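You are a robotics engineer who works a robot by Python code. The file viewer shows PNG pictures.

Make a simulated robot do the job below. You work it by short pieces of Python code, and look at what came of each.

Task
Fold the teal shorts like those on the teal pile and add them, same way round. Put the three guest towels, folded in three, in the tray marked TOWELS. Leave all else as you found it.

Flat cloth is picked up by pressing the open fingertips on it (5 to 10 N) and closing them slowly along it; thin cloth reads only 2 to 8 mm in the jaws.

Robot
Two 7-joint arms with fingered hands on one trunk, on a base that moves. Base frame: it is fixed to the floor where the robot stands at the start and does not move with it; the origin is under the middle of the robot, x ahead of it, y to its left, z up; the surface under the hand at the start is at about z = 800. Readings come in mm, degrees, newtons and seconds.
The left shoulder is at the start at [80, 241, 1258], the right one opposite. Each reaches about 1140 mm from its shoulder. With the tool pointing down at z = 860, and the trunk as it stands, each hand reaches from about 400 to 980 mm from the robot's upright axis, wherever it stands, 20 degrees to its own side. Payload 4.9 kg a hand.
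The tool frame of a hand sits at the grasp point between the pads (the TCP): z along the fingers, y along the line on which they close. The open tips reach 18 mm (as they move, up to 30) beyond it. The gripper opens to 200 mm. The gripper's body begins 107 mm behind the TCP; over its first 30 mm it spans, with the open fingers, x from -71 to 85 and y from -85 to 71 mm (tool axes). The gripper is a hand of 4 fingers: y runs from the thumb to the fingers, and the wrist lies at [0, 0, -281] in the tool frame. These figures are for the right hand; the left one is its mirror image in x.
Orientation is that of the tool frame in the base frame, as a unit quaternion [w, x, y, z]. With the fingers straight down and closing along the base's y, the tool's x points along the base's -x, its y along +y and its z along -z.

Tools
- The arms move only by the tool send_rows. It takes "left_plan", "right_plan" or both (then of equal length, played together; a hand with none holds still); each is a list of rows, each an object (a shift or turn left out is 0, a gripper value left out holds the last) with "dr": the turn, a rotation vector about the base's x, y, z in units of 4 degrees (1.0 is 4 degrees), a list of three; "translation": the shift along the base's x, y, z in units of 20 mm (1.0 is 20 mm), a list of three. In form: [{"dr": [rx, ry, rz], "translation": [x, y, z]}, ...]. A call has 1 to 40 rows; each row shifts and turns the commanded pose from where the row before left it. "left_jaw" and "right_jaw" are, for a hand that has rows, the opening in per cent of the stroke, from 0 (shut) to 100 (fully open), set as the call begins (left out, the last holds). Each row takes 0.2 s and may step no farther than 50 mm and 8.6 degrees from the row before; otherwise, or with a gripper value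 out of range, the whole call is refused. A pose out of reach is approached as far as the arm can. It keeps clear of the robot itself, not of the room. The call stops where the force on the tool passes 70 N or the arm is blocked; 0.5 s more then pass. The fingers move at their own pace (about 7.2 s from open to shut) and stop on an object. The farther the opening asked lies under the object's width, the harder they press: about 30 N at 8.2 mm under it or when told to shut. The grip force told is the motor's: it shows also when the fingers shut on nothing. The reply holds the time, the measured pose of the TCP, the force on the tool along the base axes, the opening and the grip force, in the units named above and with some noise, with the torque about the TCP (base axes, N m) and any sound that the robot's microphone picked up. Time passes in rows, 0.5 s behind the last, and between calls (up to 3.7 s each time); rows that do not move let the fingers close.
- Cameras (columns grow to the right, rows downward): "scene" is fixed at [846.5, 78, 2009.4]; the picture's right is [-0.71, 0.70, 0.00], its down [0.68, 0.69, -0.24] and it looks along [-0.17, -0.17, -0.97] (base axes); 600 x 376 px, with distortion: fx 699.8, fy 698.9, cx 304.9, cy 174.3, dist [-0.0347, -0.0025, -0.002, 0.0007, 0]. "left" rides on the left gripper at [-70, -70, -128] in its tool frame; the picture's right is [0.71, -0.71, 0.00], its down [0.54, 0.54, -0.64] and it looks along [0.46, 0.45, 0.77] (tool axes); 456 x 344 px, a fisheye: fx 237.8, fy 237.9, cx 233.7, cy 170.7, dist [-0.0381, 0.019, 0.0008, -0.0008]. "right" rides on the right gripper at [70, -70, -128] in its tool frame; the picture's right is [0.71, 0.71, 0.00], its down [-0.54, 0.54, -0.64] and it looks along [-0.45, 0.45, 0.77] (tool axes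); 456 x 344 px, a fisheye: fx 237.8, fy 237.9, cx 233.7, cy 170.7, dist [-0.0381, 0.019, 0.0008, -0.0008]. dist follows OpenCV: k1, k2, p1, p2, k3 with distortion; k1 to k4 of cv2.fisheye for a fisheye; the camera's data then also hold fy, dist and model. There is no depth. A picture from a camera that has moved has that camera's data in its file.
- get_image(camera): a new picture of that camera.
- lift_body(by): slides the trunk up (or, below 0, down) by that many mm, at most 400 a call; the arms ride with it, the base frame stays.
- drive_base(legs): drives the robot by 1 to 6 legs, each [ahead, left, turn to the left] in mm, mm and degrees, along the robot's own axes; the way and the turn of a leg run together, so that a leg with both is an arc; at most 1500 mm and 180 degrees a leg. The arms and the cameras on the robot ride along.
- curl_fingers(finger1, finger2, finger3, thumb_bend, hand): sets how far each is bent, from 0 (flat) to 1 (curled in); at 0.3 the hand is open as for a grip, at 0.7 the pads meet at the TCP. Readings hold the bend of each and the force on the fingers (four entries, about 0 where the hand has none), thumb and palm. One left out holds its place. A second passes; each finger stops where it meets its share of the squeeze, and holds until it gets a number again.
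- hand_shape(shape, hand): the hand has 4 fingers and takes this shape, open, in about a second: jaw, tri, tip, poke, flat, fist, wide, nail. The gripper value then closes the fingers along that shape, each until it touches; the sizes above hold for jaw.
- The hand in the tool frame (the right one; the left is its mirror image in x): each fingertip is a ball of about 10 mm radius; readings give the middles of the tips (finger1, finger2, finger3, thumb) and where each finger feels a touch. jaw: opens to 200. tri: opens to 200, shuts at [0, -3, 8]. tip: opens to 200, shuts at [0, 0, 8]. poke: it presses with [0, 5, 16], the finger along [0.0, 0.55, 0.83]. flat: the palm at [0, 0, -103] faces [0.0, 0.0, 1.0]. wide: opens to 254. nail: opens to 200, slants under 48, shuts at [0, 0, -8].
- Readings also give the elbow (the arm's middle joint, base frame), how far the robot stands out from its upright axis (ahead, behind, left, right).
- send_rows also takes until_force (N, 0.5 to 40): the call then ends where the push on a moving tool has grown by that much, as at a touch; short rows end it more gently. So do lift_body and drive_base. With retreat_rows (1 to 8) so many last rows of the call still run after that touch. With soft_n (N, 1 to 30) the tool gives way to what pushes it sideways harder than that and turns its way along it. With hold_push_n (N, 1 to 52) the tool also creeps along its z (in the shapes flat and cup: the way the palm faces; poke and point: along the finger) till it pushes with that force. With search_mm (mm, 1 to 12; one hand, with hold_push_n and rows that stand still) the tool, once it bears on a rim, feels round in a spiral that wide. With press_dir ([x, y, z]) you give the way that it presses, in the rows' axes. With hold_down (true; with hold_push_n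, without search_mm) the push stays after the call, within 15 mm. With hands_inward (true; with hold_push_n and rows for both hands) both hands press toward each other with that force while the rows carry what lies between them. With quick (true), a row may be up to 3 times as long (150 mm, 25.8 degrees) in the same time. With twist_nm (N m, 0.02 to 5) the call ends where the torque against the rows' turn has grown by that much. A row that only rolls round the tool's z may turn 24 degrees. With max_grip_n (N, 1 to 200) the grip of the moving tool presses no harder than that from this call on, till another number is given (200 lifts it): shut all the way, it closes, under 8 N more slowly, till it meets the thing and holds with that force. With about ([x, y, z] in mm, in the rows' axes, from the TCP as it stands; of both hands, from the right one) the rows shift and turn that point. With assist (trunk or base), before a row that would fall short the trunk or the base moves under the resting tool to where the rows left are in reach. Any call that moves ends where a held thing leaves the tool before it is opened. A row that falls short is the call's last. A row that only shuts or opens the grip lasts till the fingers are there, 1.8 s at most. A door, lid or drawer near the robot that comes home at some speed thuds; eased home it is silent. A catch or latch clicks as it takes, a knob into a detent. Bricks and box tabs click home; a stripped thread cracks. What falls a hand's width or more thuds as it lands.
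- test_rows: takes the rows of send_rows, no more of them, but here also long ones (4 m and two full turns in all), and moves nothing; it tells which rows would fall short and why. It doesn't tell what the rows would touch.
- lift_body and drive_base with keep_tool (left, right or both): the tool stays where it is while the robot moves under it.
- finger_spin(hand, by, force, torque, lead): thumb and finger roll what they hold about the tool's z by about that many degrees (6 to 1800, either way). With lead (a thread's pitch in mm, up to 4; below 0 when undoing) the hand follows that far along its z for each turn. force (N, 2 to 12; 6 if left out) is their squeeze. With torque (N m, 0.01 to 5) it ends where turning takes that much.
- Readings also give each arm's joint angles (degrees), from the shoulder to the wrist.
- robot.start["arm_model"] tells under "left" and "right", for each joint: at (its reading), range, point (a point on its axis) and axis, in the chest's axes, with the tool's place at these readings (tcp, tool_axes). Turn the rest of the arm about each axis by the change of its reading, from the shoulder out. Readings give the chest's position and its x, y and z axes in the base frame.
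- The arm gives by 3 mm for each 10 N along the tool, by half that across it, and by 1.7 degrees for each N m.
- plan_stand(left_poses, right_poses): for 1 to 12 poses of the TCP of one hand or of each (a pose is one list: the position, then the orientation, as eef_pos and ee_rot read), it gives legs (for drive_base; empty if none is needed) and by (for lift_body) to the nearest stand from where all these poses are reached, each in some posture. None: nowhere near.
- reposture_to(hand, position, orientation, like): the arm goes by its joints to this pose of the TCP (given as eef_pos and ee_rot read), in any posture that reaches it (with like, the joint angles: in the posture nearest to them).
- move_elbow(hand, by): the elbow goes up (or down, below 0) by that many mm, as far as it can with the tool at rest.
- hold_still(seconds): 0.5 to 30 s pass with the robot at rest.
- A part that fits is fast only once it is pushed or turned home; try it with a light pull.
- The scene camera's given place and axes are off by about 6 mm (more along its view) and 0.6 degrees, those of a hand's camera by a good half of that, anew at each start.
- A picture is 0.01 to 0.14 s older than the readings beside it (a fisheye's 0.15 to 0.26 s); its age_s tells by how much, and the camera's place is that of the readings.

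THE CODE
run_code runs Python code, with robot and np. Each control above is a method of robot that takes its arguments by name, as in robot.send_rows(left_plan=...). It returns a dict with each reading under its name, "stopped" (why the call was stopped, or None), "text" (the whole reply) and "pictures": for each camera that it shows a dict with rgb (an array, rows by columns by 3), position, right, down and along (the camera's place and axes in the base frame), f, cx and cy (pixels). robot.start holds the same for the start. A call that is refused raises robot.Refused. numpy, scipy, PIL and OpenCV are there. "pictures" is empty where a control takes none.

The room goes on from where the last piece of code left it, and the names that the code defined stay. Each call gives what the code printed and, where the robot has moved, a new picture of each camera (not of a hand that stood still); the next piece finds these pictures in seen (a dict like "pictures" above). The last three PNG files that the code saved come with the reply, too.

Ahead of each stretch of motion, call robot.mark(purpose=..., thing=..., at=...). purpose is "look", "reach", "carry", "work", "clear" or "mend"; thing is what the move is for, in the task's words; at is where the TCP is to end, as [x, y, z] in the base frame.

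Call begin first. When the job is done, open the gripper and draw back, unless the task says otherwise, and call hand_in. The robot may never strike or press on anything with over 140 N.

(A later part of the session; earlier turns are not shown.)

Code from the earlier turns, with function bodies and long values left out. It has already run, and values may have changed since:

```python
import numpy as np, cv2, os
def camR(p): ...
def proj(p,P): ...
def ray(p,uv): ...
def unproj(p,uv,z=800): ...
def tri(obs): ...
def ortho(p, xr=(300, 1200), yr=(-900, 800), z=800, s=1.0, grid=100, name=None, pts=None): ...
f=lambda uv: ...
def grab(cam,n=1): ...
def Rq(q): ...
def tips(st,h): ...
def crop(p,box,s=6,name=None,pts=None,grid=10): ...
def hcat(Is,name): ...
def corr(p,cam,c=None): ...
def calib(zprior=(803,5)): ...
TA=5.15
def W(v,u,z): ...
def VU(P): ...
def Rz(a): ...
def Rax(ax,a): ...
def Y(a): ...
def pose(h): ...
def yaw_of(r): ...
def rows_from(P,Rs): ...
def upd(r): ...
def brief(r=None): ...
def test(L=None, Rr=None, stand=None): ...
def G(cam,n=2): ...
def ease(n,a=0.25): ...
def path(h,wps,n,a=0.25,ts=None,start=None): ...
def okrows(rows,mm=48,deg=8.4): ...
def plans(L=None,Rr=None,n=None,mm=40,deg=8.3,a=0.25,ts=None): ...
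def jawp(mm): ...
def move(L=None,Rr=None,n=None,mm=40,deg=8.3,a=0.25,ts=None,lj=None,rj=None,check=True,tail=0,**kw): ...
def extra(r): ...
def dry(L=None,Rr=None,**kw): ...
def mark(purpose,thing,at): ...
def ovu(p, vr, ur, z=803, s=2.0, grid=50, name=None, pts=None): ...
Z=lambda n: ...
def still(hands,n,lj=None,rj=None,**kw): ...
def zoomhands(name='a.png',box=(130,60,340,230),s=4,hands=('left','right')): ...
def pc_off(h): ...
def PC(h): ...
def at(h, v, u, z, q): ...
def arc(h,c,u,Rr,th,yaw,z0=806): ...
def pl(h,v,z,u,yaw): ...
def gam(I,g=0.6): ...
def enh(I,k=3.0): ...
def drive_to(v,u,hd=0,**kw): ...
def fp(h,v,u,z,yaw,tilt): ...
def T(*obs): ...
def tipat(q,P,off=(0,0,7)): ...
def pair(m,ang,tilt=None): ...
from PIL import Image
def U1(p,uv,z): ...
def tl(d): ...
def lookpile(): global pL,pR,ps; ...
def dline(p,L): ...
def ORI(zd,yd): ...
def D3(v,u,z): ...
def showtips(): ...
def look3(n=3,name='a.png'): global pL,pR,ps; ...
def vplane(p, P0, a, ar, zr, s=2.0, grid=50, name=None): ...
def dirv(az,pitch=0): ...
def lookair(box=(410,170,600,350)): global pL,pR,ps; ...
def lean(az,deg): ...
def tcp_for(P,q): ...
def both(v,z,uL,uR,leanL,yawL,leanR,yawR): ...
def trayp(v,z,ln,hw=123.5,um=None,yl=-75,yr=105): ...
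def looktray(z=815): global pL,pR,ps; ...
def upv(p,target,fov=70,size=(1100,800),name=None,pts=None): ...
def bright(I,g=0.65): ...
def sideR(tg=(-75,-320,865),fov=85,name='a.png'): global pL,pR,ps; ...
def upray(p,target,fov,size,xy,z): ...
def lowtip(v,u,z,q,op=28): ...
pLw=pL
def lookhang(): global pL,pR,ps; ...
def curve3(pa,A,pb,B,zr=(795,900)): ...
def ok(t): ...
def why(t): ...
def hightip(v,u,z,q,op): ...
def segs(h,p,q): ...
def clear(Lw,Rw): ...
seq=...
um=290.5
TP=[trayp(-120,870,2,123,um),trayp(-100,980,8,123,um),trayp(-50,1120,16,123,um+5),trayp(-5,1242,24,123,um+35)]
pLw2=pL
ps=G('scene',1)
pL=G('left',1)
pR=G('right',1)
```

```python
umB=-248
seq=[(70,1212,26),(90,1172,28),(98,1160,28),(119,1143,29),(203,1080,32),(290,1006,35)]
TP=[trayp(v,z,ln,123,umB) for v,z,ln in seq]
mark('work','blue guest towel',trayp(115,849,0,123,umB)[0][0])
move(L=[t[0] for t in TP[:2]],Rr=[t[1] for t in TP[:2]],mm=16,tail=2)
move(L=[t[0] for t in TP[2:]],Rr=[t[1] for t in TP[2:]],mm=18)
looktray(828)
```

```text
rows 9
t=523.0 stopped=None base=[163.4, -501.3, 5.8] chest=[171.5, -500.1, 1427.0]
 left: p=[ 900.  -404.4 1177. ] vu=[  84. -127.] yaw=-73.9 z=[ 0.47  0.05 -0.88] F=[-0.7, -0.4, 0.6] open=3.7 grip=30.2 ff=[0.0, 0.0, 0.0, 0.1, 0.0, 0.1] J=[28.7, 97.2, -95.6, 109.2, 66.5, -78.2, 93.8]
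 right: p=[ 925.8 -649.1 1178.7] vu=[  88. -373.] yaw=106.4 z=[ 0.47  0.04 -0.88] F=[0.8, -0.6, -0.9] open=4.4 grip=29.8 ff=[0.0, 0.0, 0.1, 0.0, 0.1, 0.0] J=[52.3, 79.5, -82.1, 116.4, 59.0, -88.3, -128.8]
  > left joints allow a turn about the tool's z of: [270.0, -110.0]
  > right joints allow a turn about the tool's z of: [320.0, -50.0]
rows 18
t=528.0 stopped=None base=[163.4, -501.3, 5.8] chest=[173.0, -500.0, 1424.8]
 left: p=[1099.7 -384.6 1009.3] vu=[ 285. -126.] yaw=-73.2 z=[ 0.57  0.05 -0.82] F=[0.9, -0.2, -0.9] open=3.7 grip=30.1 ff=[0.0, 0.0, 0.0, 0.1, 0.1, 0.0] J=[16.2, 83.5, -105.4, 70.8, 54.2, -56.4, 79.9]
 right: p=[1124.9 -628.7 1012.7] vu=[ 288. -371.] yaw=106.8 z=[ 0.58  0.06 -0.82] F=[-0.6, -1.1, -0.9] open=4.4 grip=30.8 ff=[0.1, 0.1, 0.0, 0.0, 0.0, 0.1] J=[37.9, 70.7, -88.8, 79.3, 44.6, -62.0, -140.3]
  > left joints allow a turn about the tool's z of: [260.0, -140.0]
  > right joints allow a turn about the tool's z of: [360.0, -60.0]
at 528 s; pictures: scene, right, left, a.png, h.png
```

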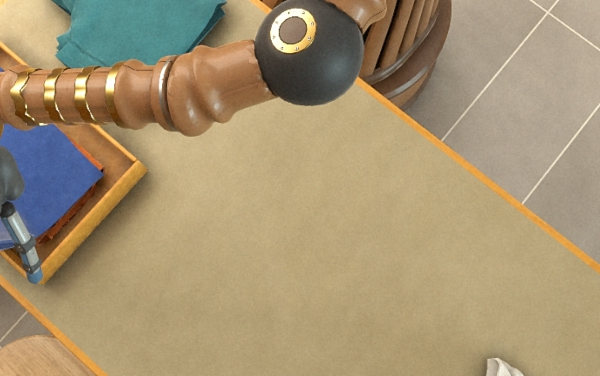

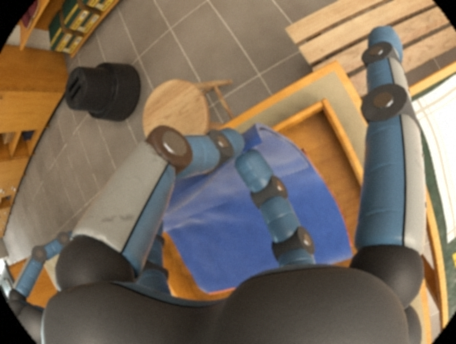

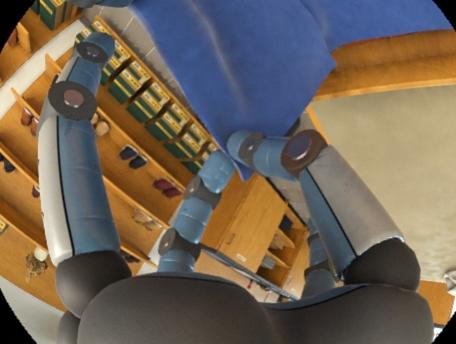

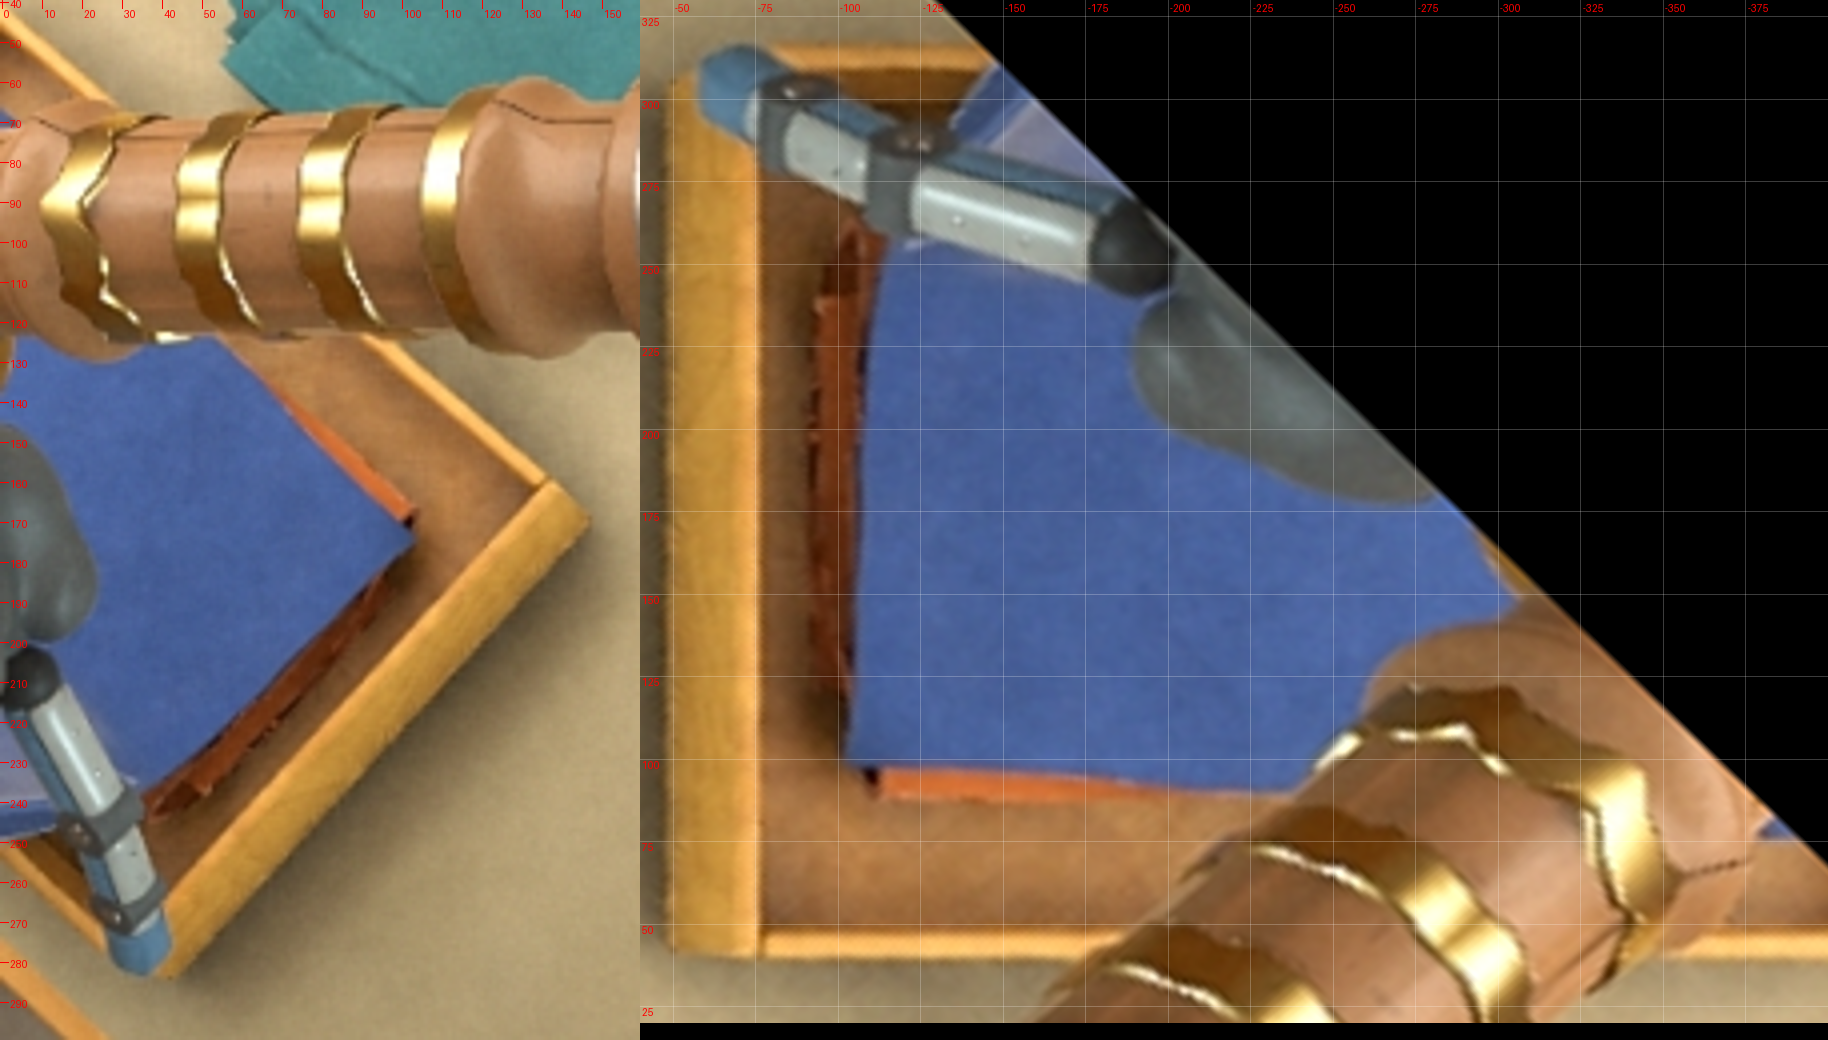

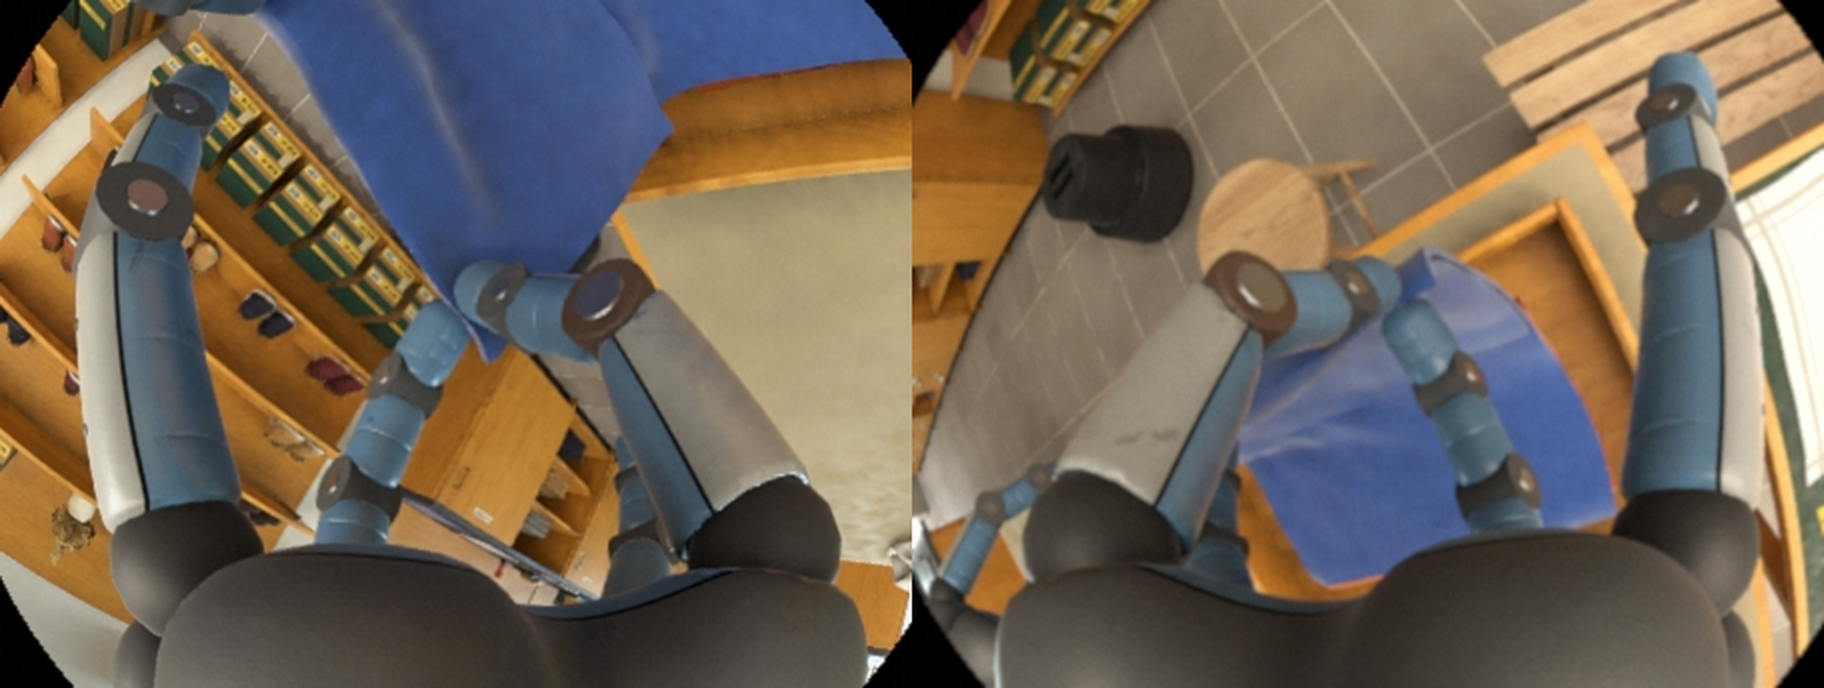

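```python
seq=[(283,994,35),(254,987,32),(224,977,28),(188,957,21),(151,923,12),(123,883,4),(111,857,1),(113,850,0)]
TP=[trayp(v,z,ln,123,umB) for v,z,ln in seq]
move(L=[t[0] for t in TP],Rr=[t[1] for t in TP],mm=16)
showtips()
looktray(840)
```

```text
rows 20
t=532.7 stopped=None base=[163.4, -501.3, 5.8] chest=[172.3, -500.0, 1427.4]
 left: p=[ 924.6 -399.8  857.3] vu=[ 109. -125.] yaw=-74.7 z=[-0.  0. -1.] F=[0.3, 0.3, 2.5] open=3.7 grip=30.3 ff=[0.0, 0.0, 0.0, 0.0, 0.1, 0.0] J=[14.9, 72.8, -103.7, 65.0, 79.4, -70.7, 63.4]
 right: p=[ 952.5 -644.3  857.5] vu=[ 115. -371.] yaw=105.2 z=[-0.   -0.01 -1.  ] F=[-1.1, -1.4, 1.6] open=4.4 grip=30.0 ff=[0.0, 0.0, 0.1, 0.0, 0.0, 0.0] J=[36.6, 64.4, -93.3, 72.9, 65.7, -80.0, -150.0]
  > left joints allow a turn about the tool's z of: [230.0, -110.0]
  > right joints allow a turn about the tool's z of: [350.0, -20.0]
left [([129.0, -238.0], 851), ([120.0, -123.0], 850), ([89.0, -11.0], 851), ([101.0, -126.0], 850)]
right [([137.0, -493.0], 854), ([103.0, -372.0], 850), ([94.0, -257.0], 851), ([123.0, -369.0], 850)]
at 533 s; pictures: scene, right, left, a.png, h.png
```

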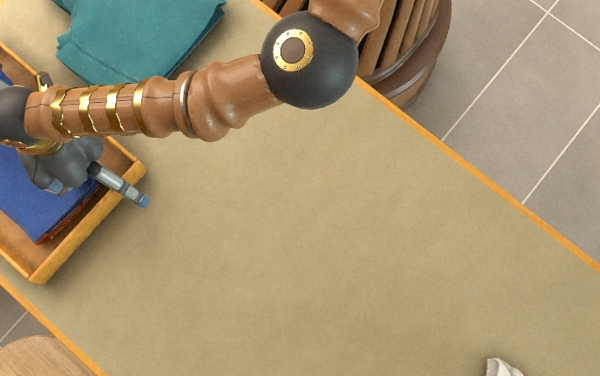

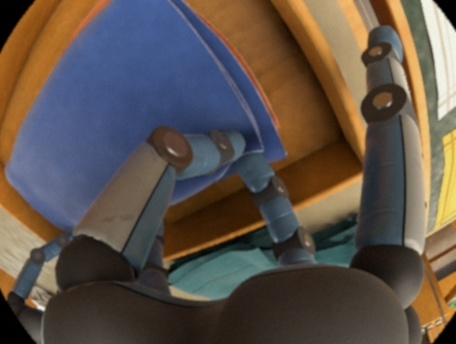

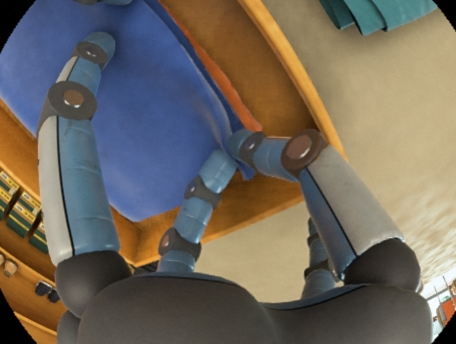

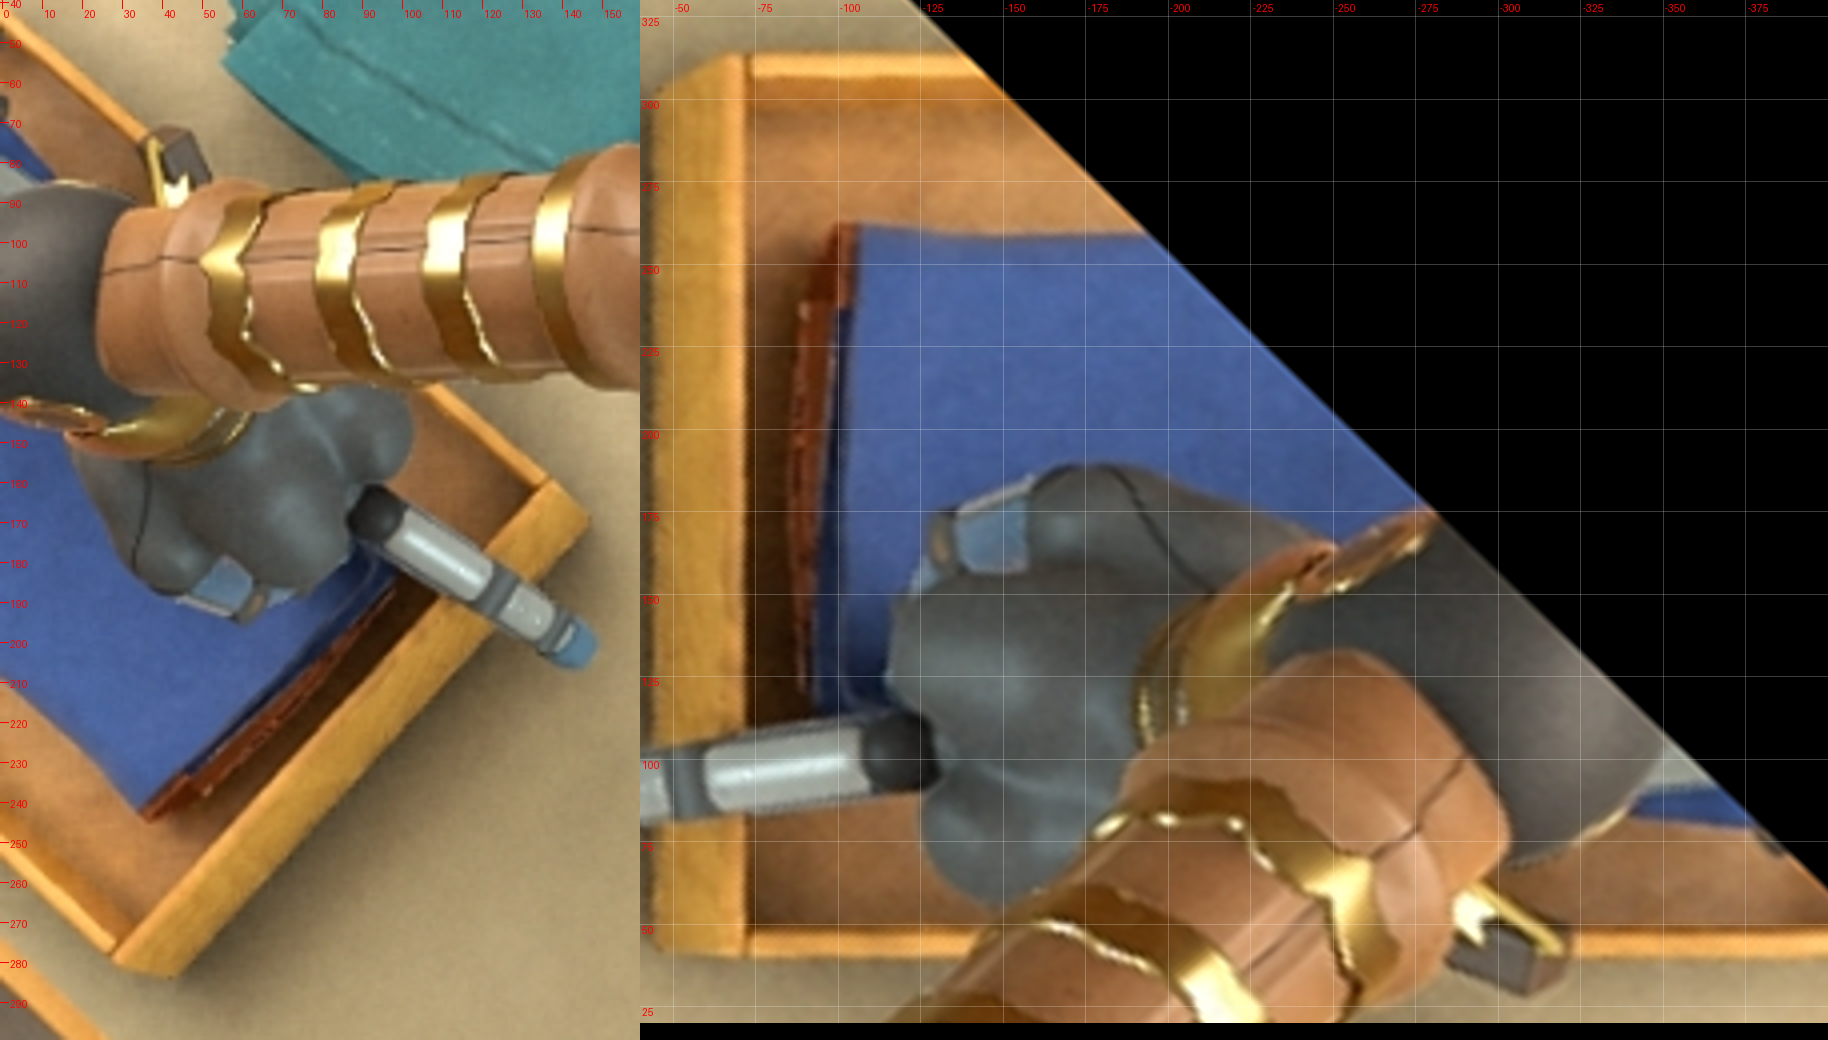

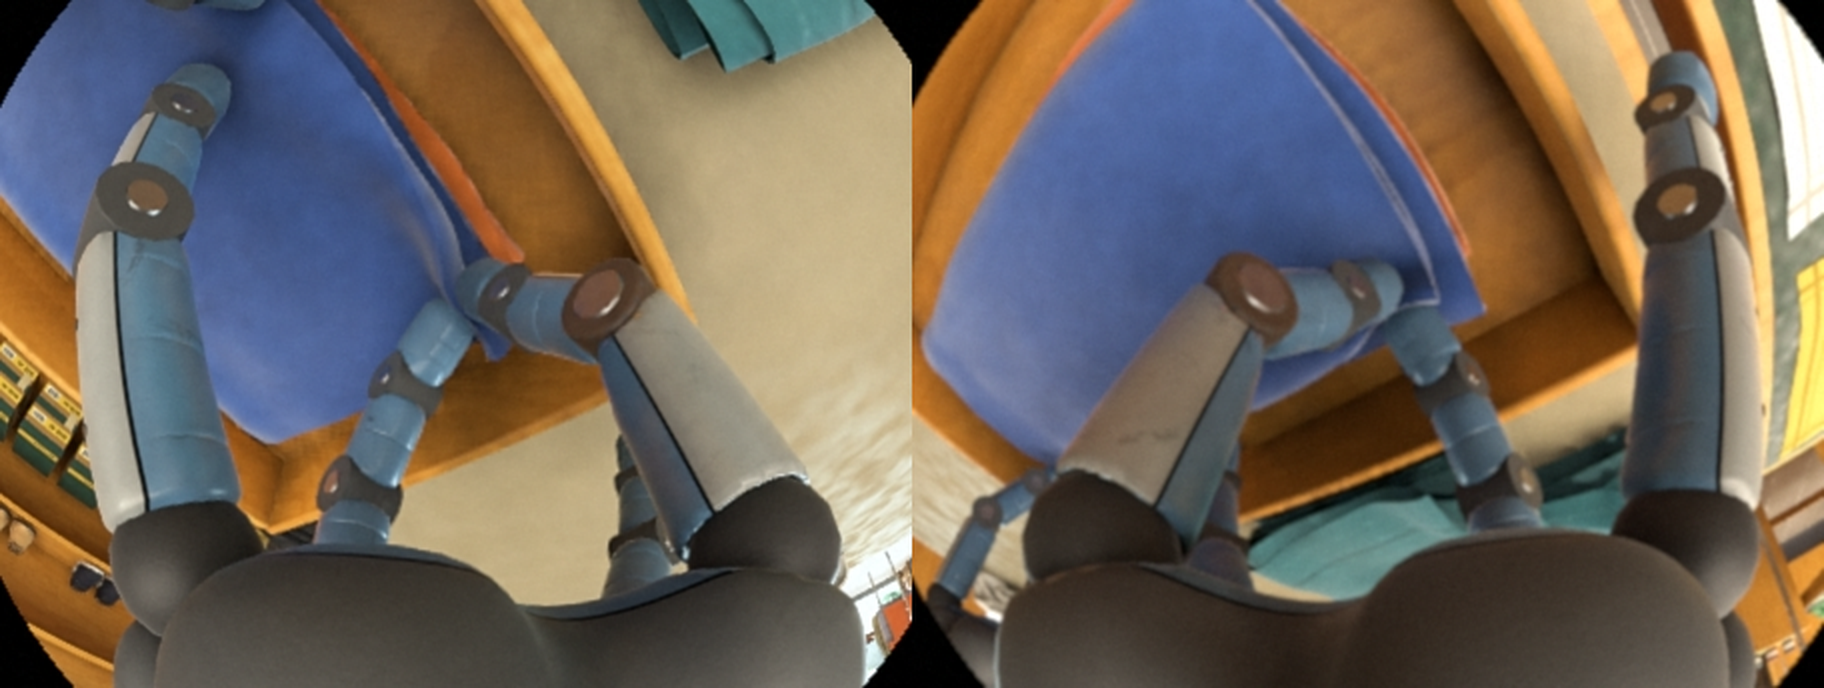

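```python
def hold_pose(h): return pose(h)
pl0,ql0=pose('left'); pr0,qr0=pose('right')
mark('clear','blue guest towel',pl0+D3(-30,0,130))
move(L=[(pl0+D3(-2,0,3),ql0)],Rr=[(pr0+D3(-2,0,3),qr0)],n=6,lj=34,rj=34,a=0.05)
move(L=[(pl0+D3(-5,0,40),ql0),(pl0+D3(-40,10,130),lean(0,5)*ql0)],Rr=[(pr0+D3(-5,0,40),qr0),(pr0+D3(-40,10,130),lean(0,5)*qr0)],mm=24)
looktray(842)
```

```text
rows 6
t=534.9 stopped=None base=[163.4, -501.3, 5.8] chest=[172.5, -500.0, 1427.3]
 left: p=[ 923.2 -400.4  860.2] vu=[ 107. -126.] yaw=-74.8 z=[-0.  0. -1.] F=[0.7, 1.1, 0.4] open=33.7 grip=0.0 ff=[0.1, 0.0, 0.0, 0.1, 0.0, 0.0] J=[15.2, 73.0, -103.7, 65.7, 79.3, -70.9, 63.8]
 right: p=[ 951.1 -644.7  859.9] vu=[ 113. -371.] yaw=105.2 z=[-0.   -0.01 -1.  ] F=[-0.4, -1.4, 1.5] open=33.3 grip=0.0 ff=[0.0, 0.1, 0.1, 0.1, 0.0, 0.0] J=[36.9, 64.5, -93.3, 73.6, 65.7, -80.2, -149.7]
  > left joints allow a turn about the tool's z of: [230.0, -110.0]
  > right joints allow a turn about the tool's z of: [350.0, -20.0]
rows 7
t=536.8 stopped=None base=[163.4, -501.3, 5.8] chest=[171.9, -500.1, 1427.7]
 left: p=[ 883.9 -393.1  987.8] vu=[  69. -115.] yaw=-74.8 z=[ 0.09  0.01 -1.  ] F=[0.8, 0.3, -1.2] open=33.7 grip=0.0 ff=[0.1, 0.0, 0.0, 0.1, 0.0, 0.0] J=[24.5, 82.8, -102.1, 89.8, 77.7, -75.9, 77.3]
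 right: p=[ 911.2 -638.1  988.1] vu=[  74. -361.] yaw=105.1 z=[ 0.08 -0.   -1.  ] F=[-0.4, -0.3, 0.0] open=33.3 grip=0.0 ff=[0.0, 0.0, 0.0, 0.0, 0.0, 0.0] J=[44.5, 70.6, -91.0, 95.6, 66.4, -88.2, -138.1]
  > left joints allow a turn about the tool's z of: [250.0, -100.0]
  > right joints allow a turn about the tool's z of: [330.0, -30.0]
at 537 s; pictures: scene, right, left, a.png, h.png
```

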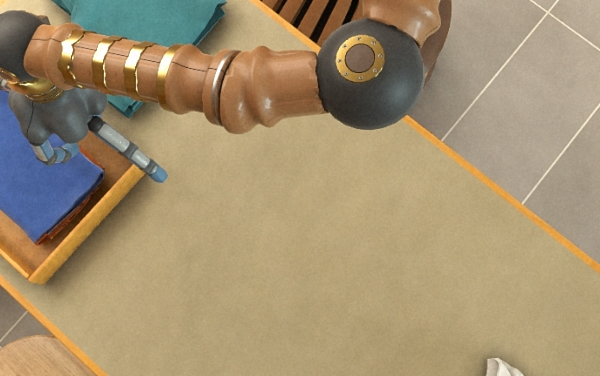

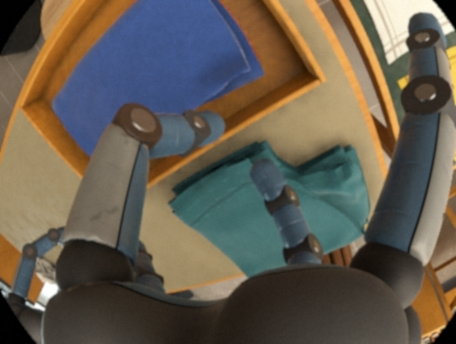

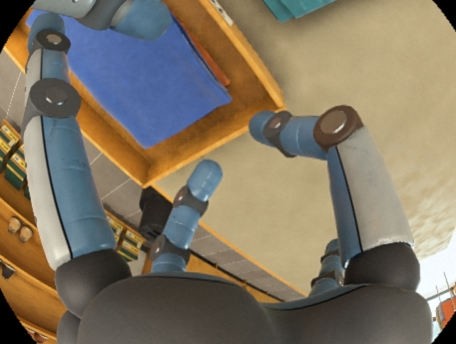

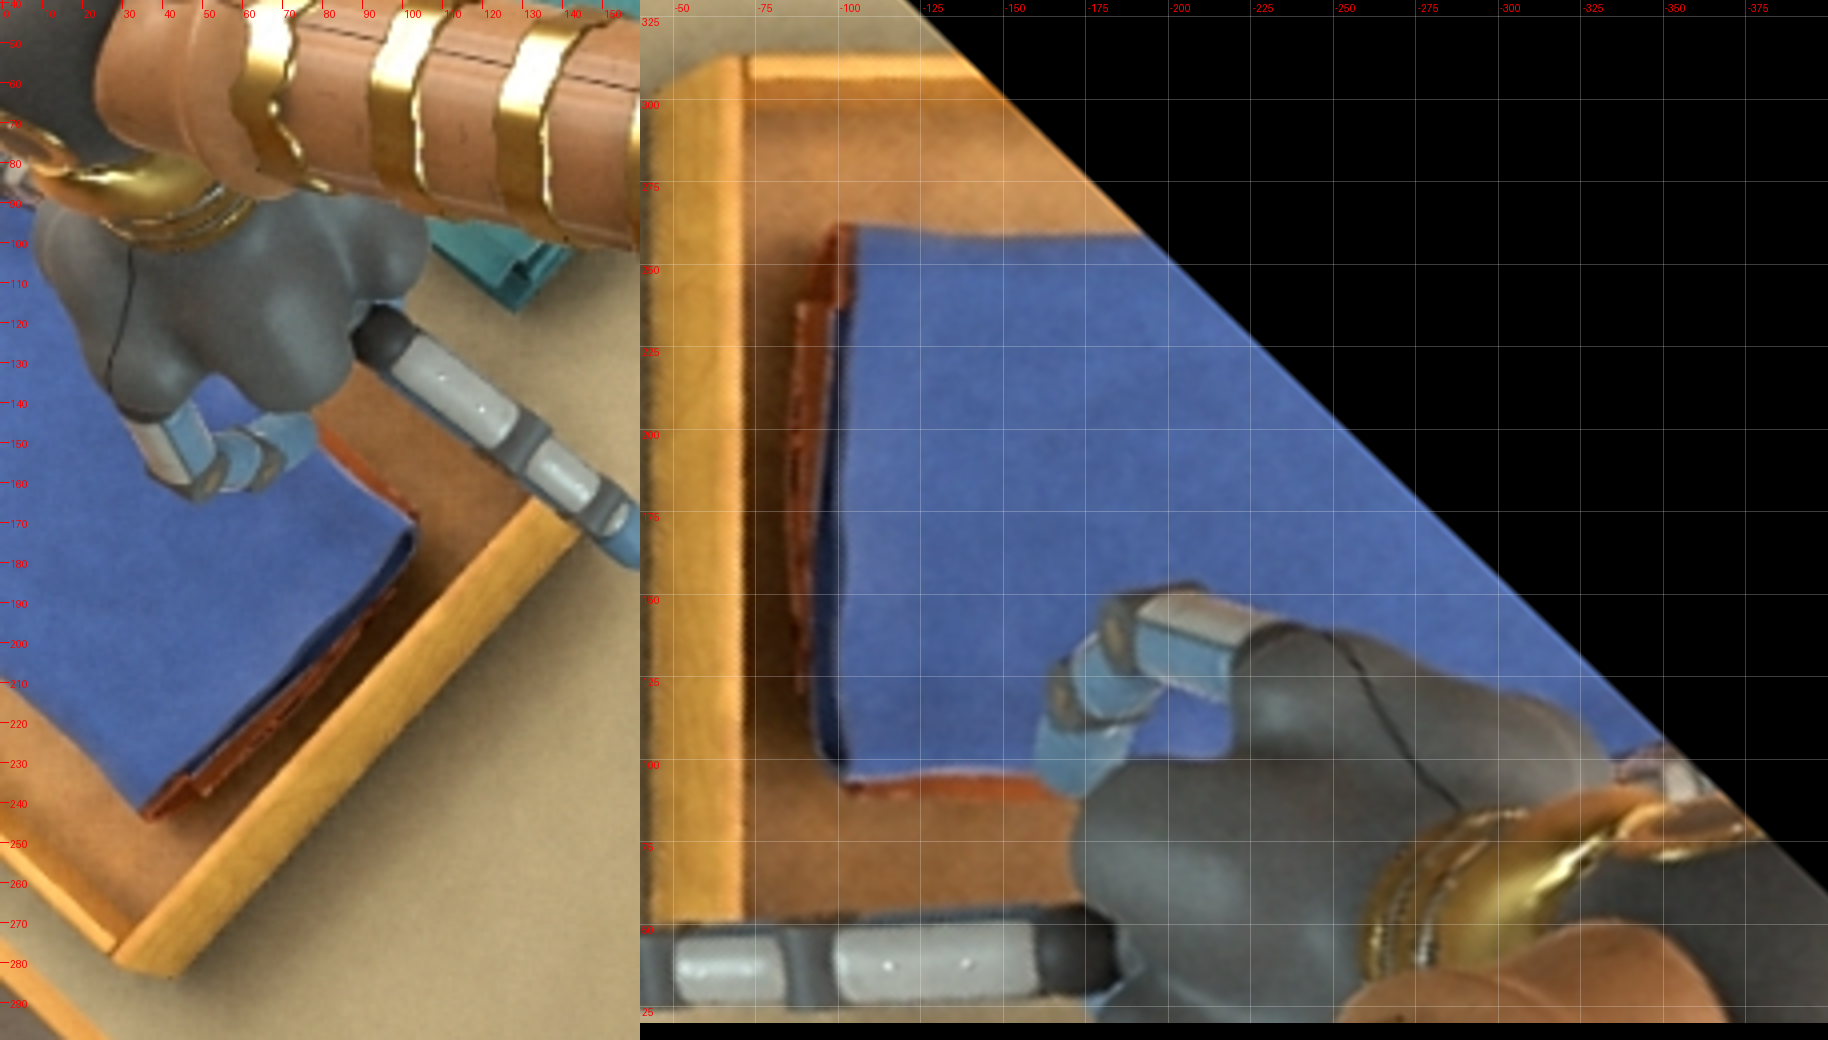

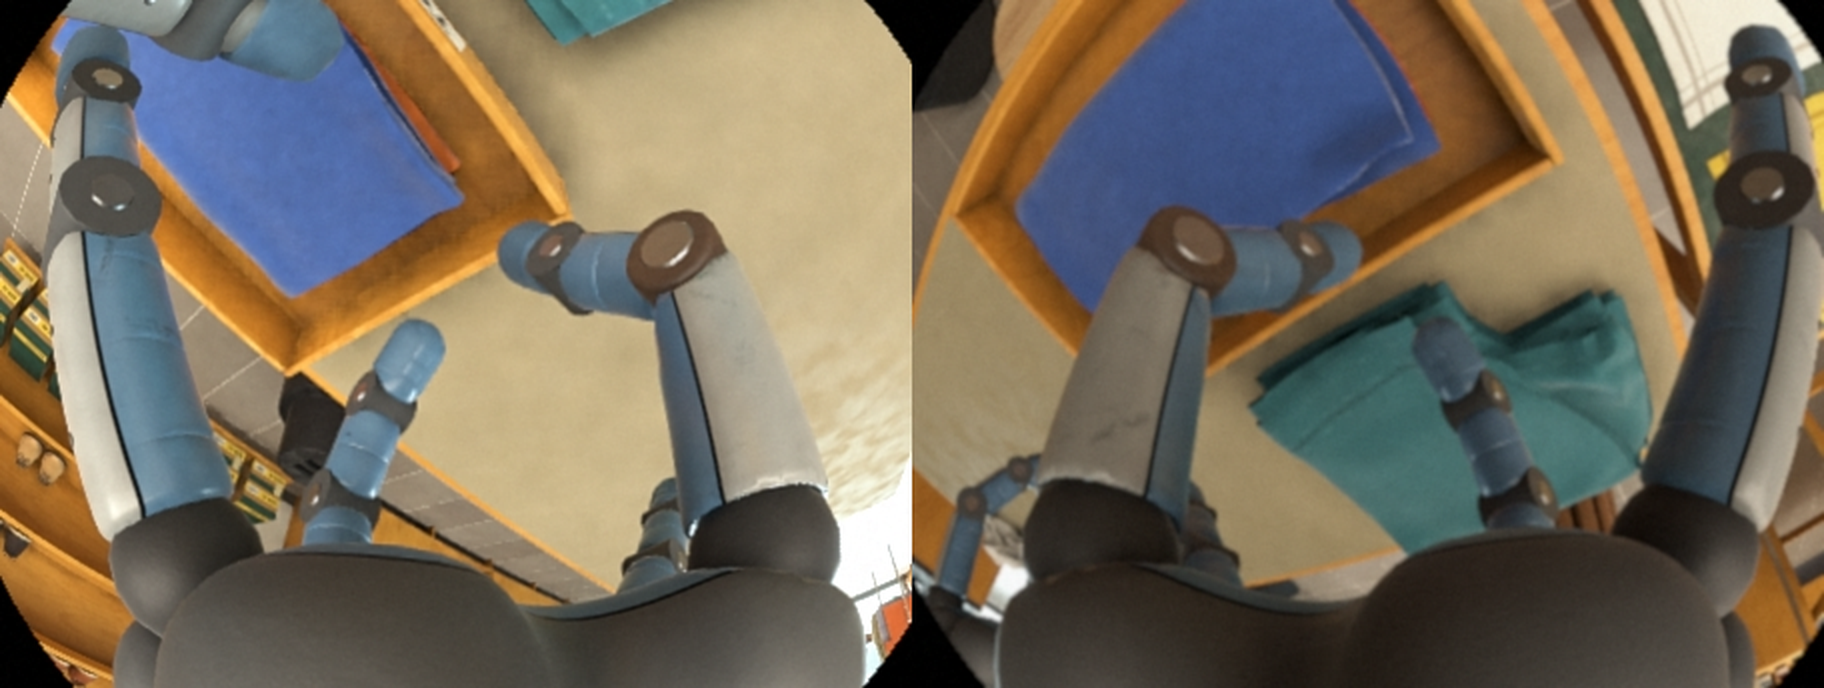

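```python
pR=G('right',3); pL=G('left',3)
hcat([bright(ovu(pR,(40,310),(-450,-60),z=842,s=2.3,grid=50),0.75),bright(ovu(pL,(40,310),(-450,-60),z=842,s=2.3,grid=50),0.75)],'a.png')
bright(upv(pR,W(110,-370,842),50,(1100,800)),0.7).save('b.png')
def dark(I,g=2.2): return Image.fromarray((255*(np.asarray(I)/255.)**g).astype(np.uint8))
hcat([dark(ovu(pLw,(-150,110),(570,870),z=830,s=3,grid=50)),dark(ovu(pLw2,(-150,110),(570,870),z=830,s=3,grid=50))],'c.png')
print(VU(pLw['position']),pLw['position'][2])
```

```text
[ 54.11866263 605.39520394] 1066.4749475958286
at 537 s; pictures: a.png, b.png, c.png
```

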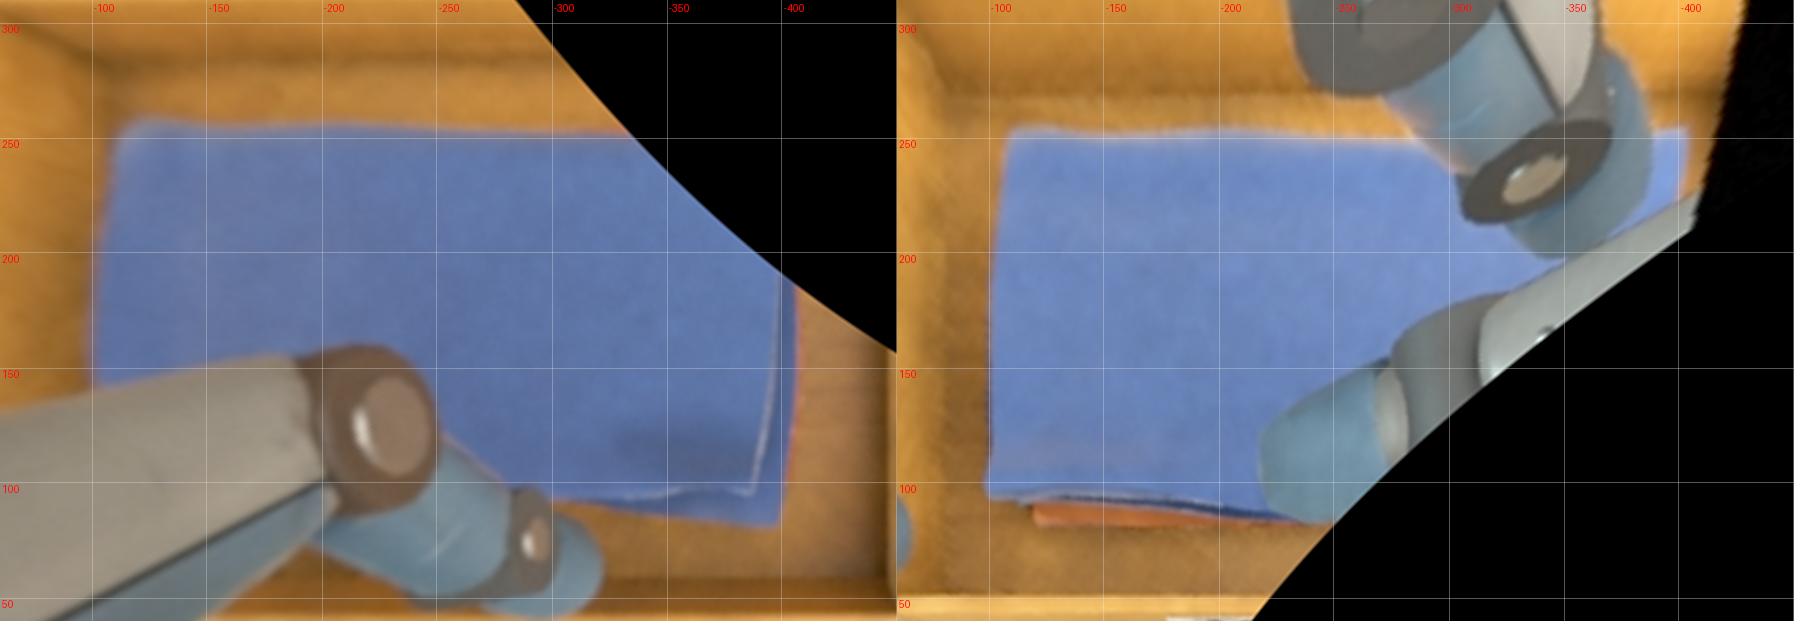

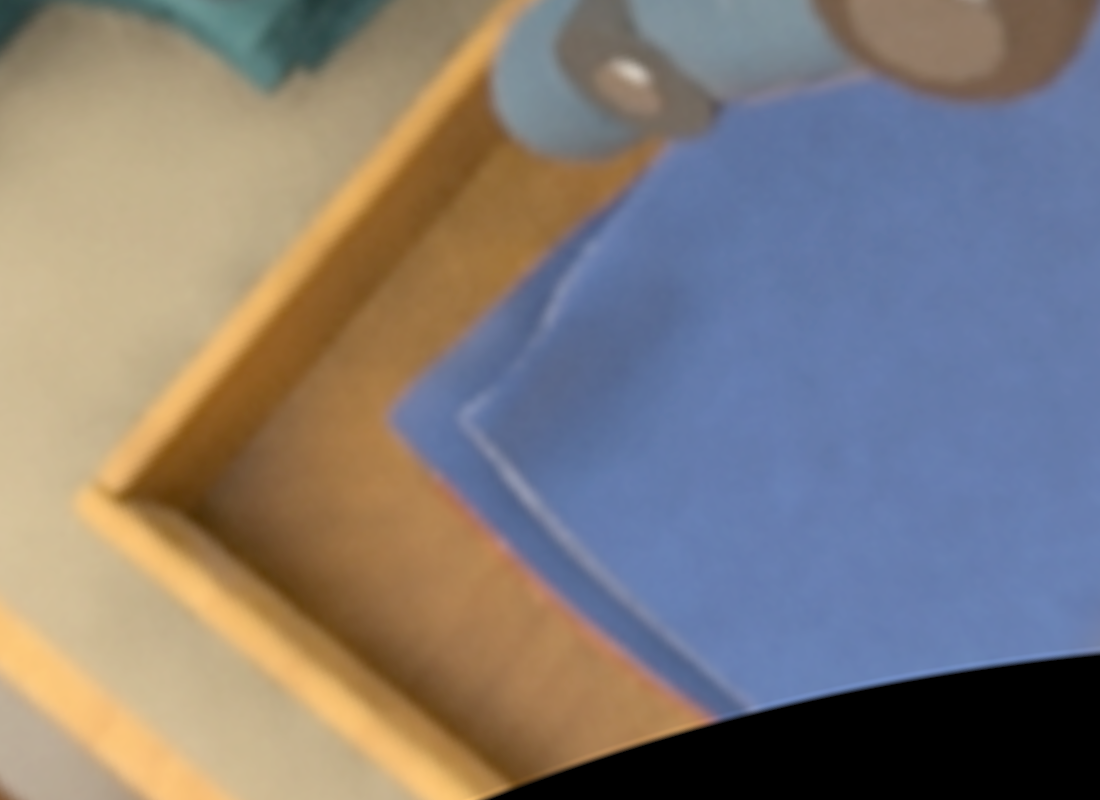

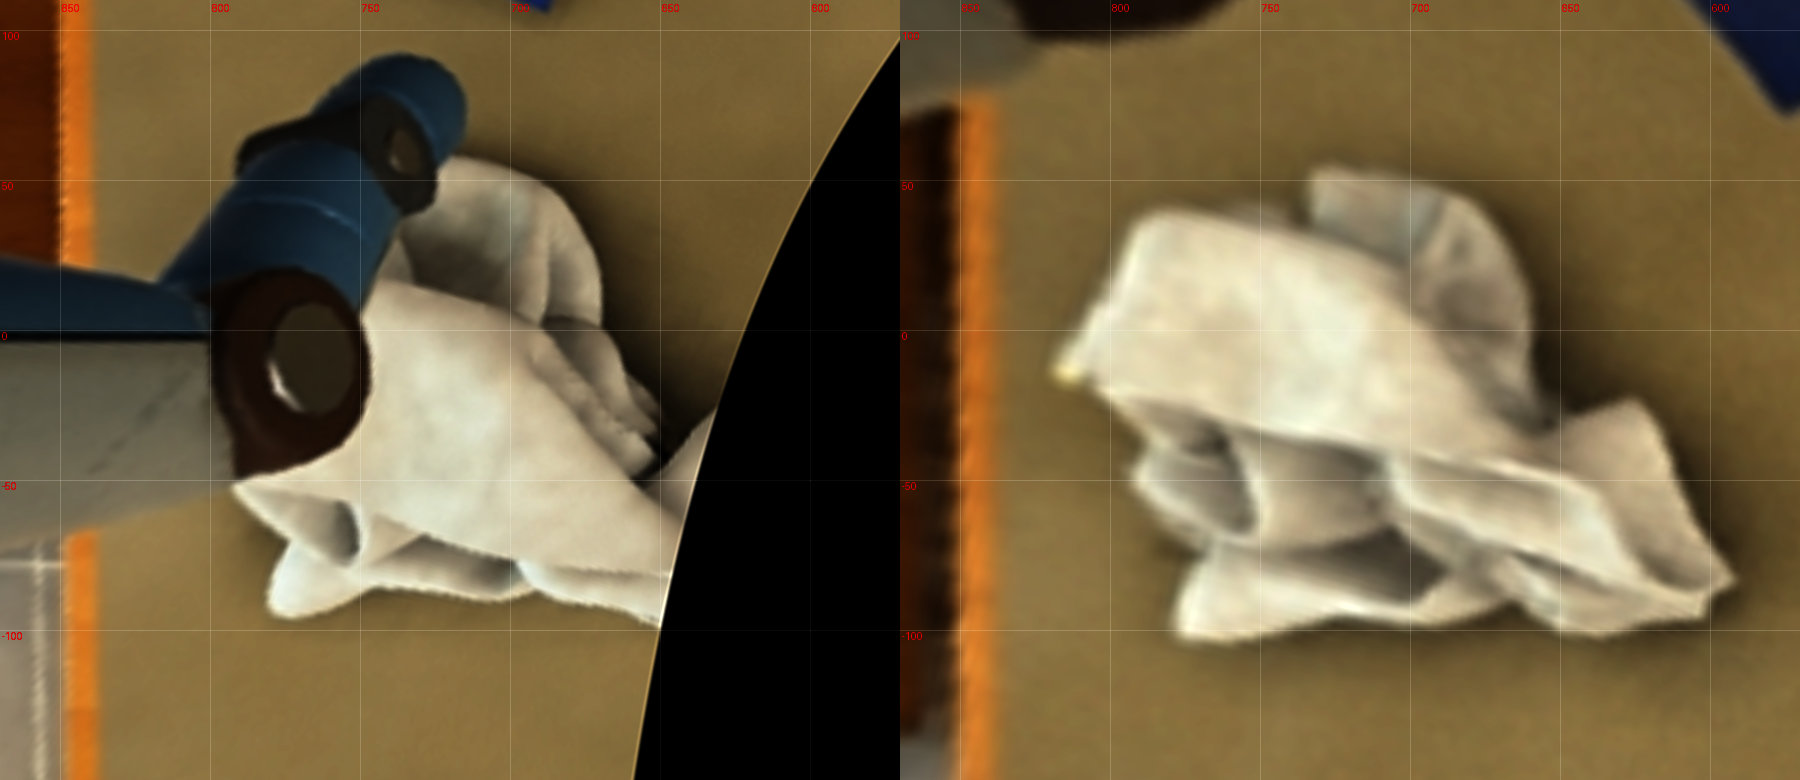

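```python
mark('reach','white guest towel',W(30,480,990))
drive_to(-695,440,0)
look3(3)
pLw3=pL; pRw3=pR
hcat([dark(upv(pL,W(-30,700,830),50,(1000,800)),1.8),dark(crop(ps,(470,335,540,376),12,grid=5),1.8)],'a.png')
```

```text
t=540.3 stopped=None base=[77.2, 81.2, 4.2] chest=[87.0, 82.9, 1427.7]
 left: p=[801.3 171.1 987.6] vu=[ 37. 455.] yaw=-76.2 z=[ 0.08  0.01 -1.  ] F=[1.4, 0.3, -0.4] open=33.7 grip=0.0 ff=[0.1, 0.0, 0.0, 0.0, 0.0, 0.0] J=[24.5, 82.7, -102.1, 89.7, 77.8, -75.9, 77.3]
 right: p=[822.7 -74.1 988.2] vu=[ 37. 208.] yaw=103.6 z=[ 0.09  0.   -1.  ] F=[0.2, -0.9, 1.0] open=33.3 grip=0.1 ff=[0.0, 0.0, 0.0, 0.0, 0.0, 0.0] J=[44.7, 70.5, -90.9, 95.8, 66.3, -87.9, -138.1]
base vu [-692.  430.] -1.0
at 540 s; pictures: scene, right, left, s.png, h.png, a.png
```

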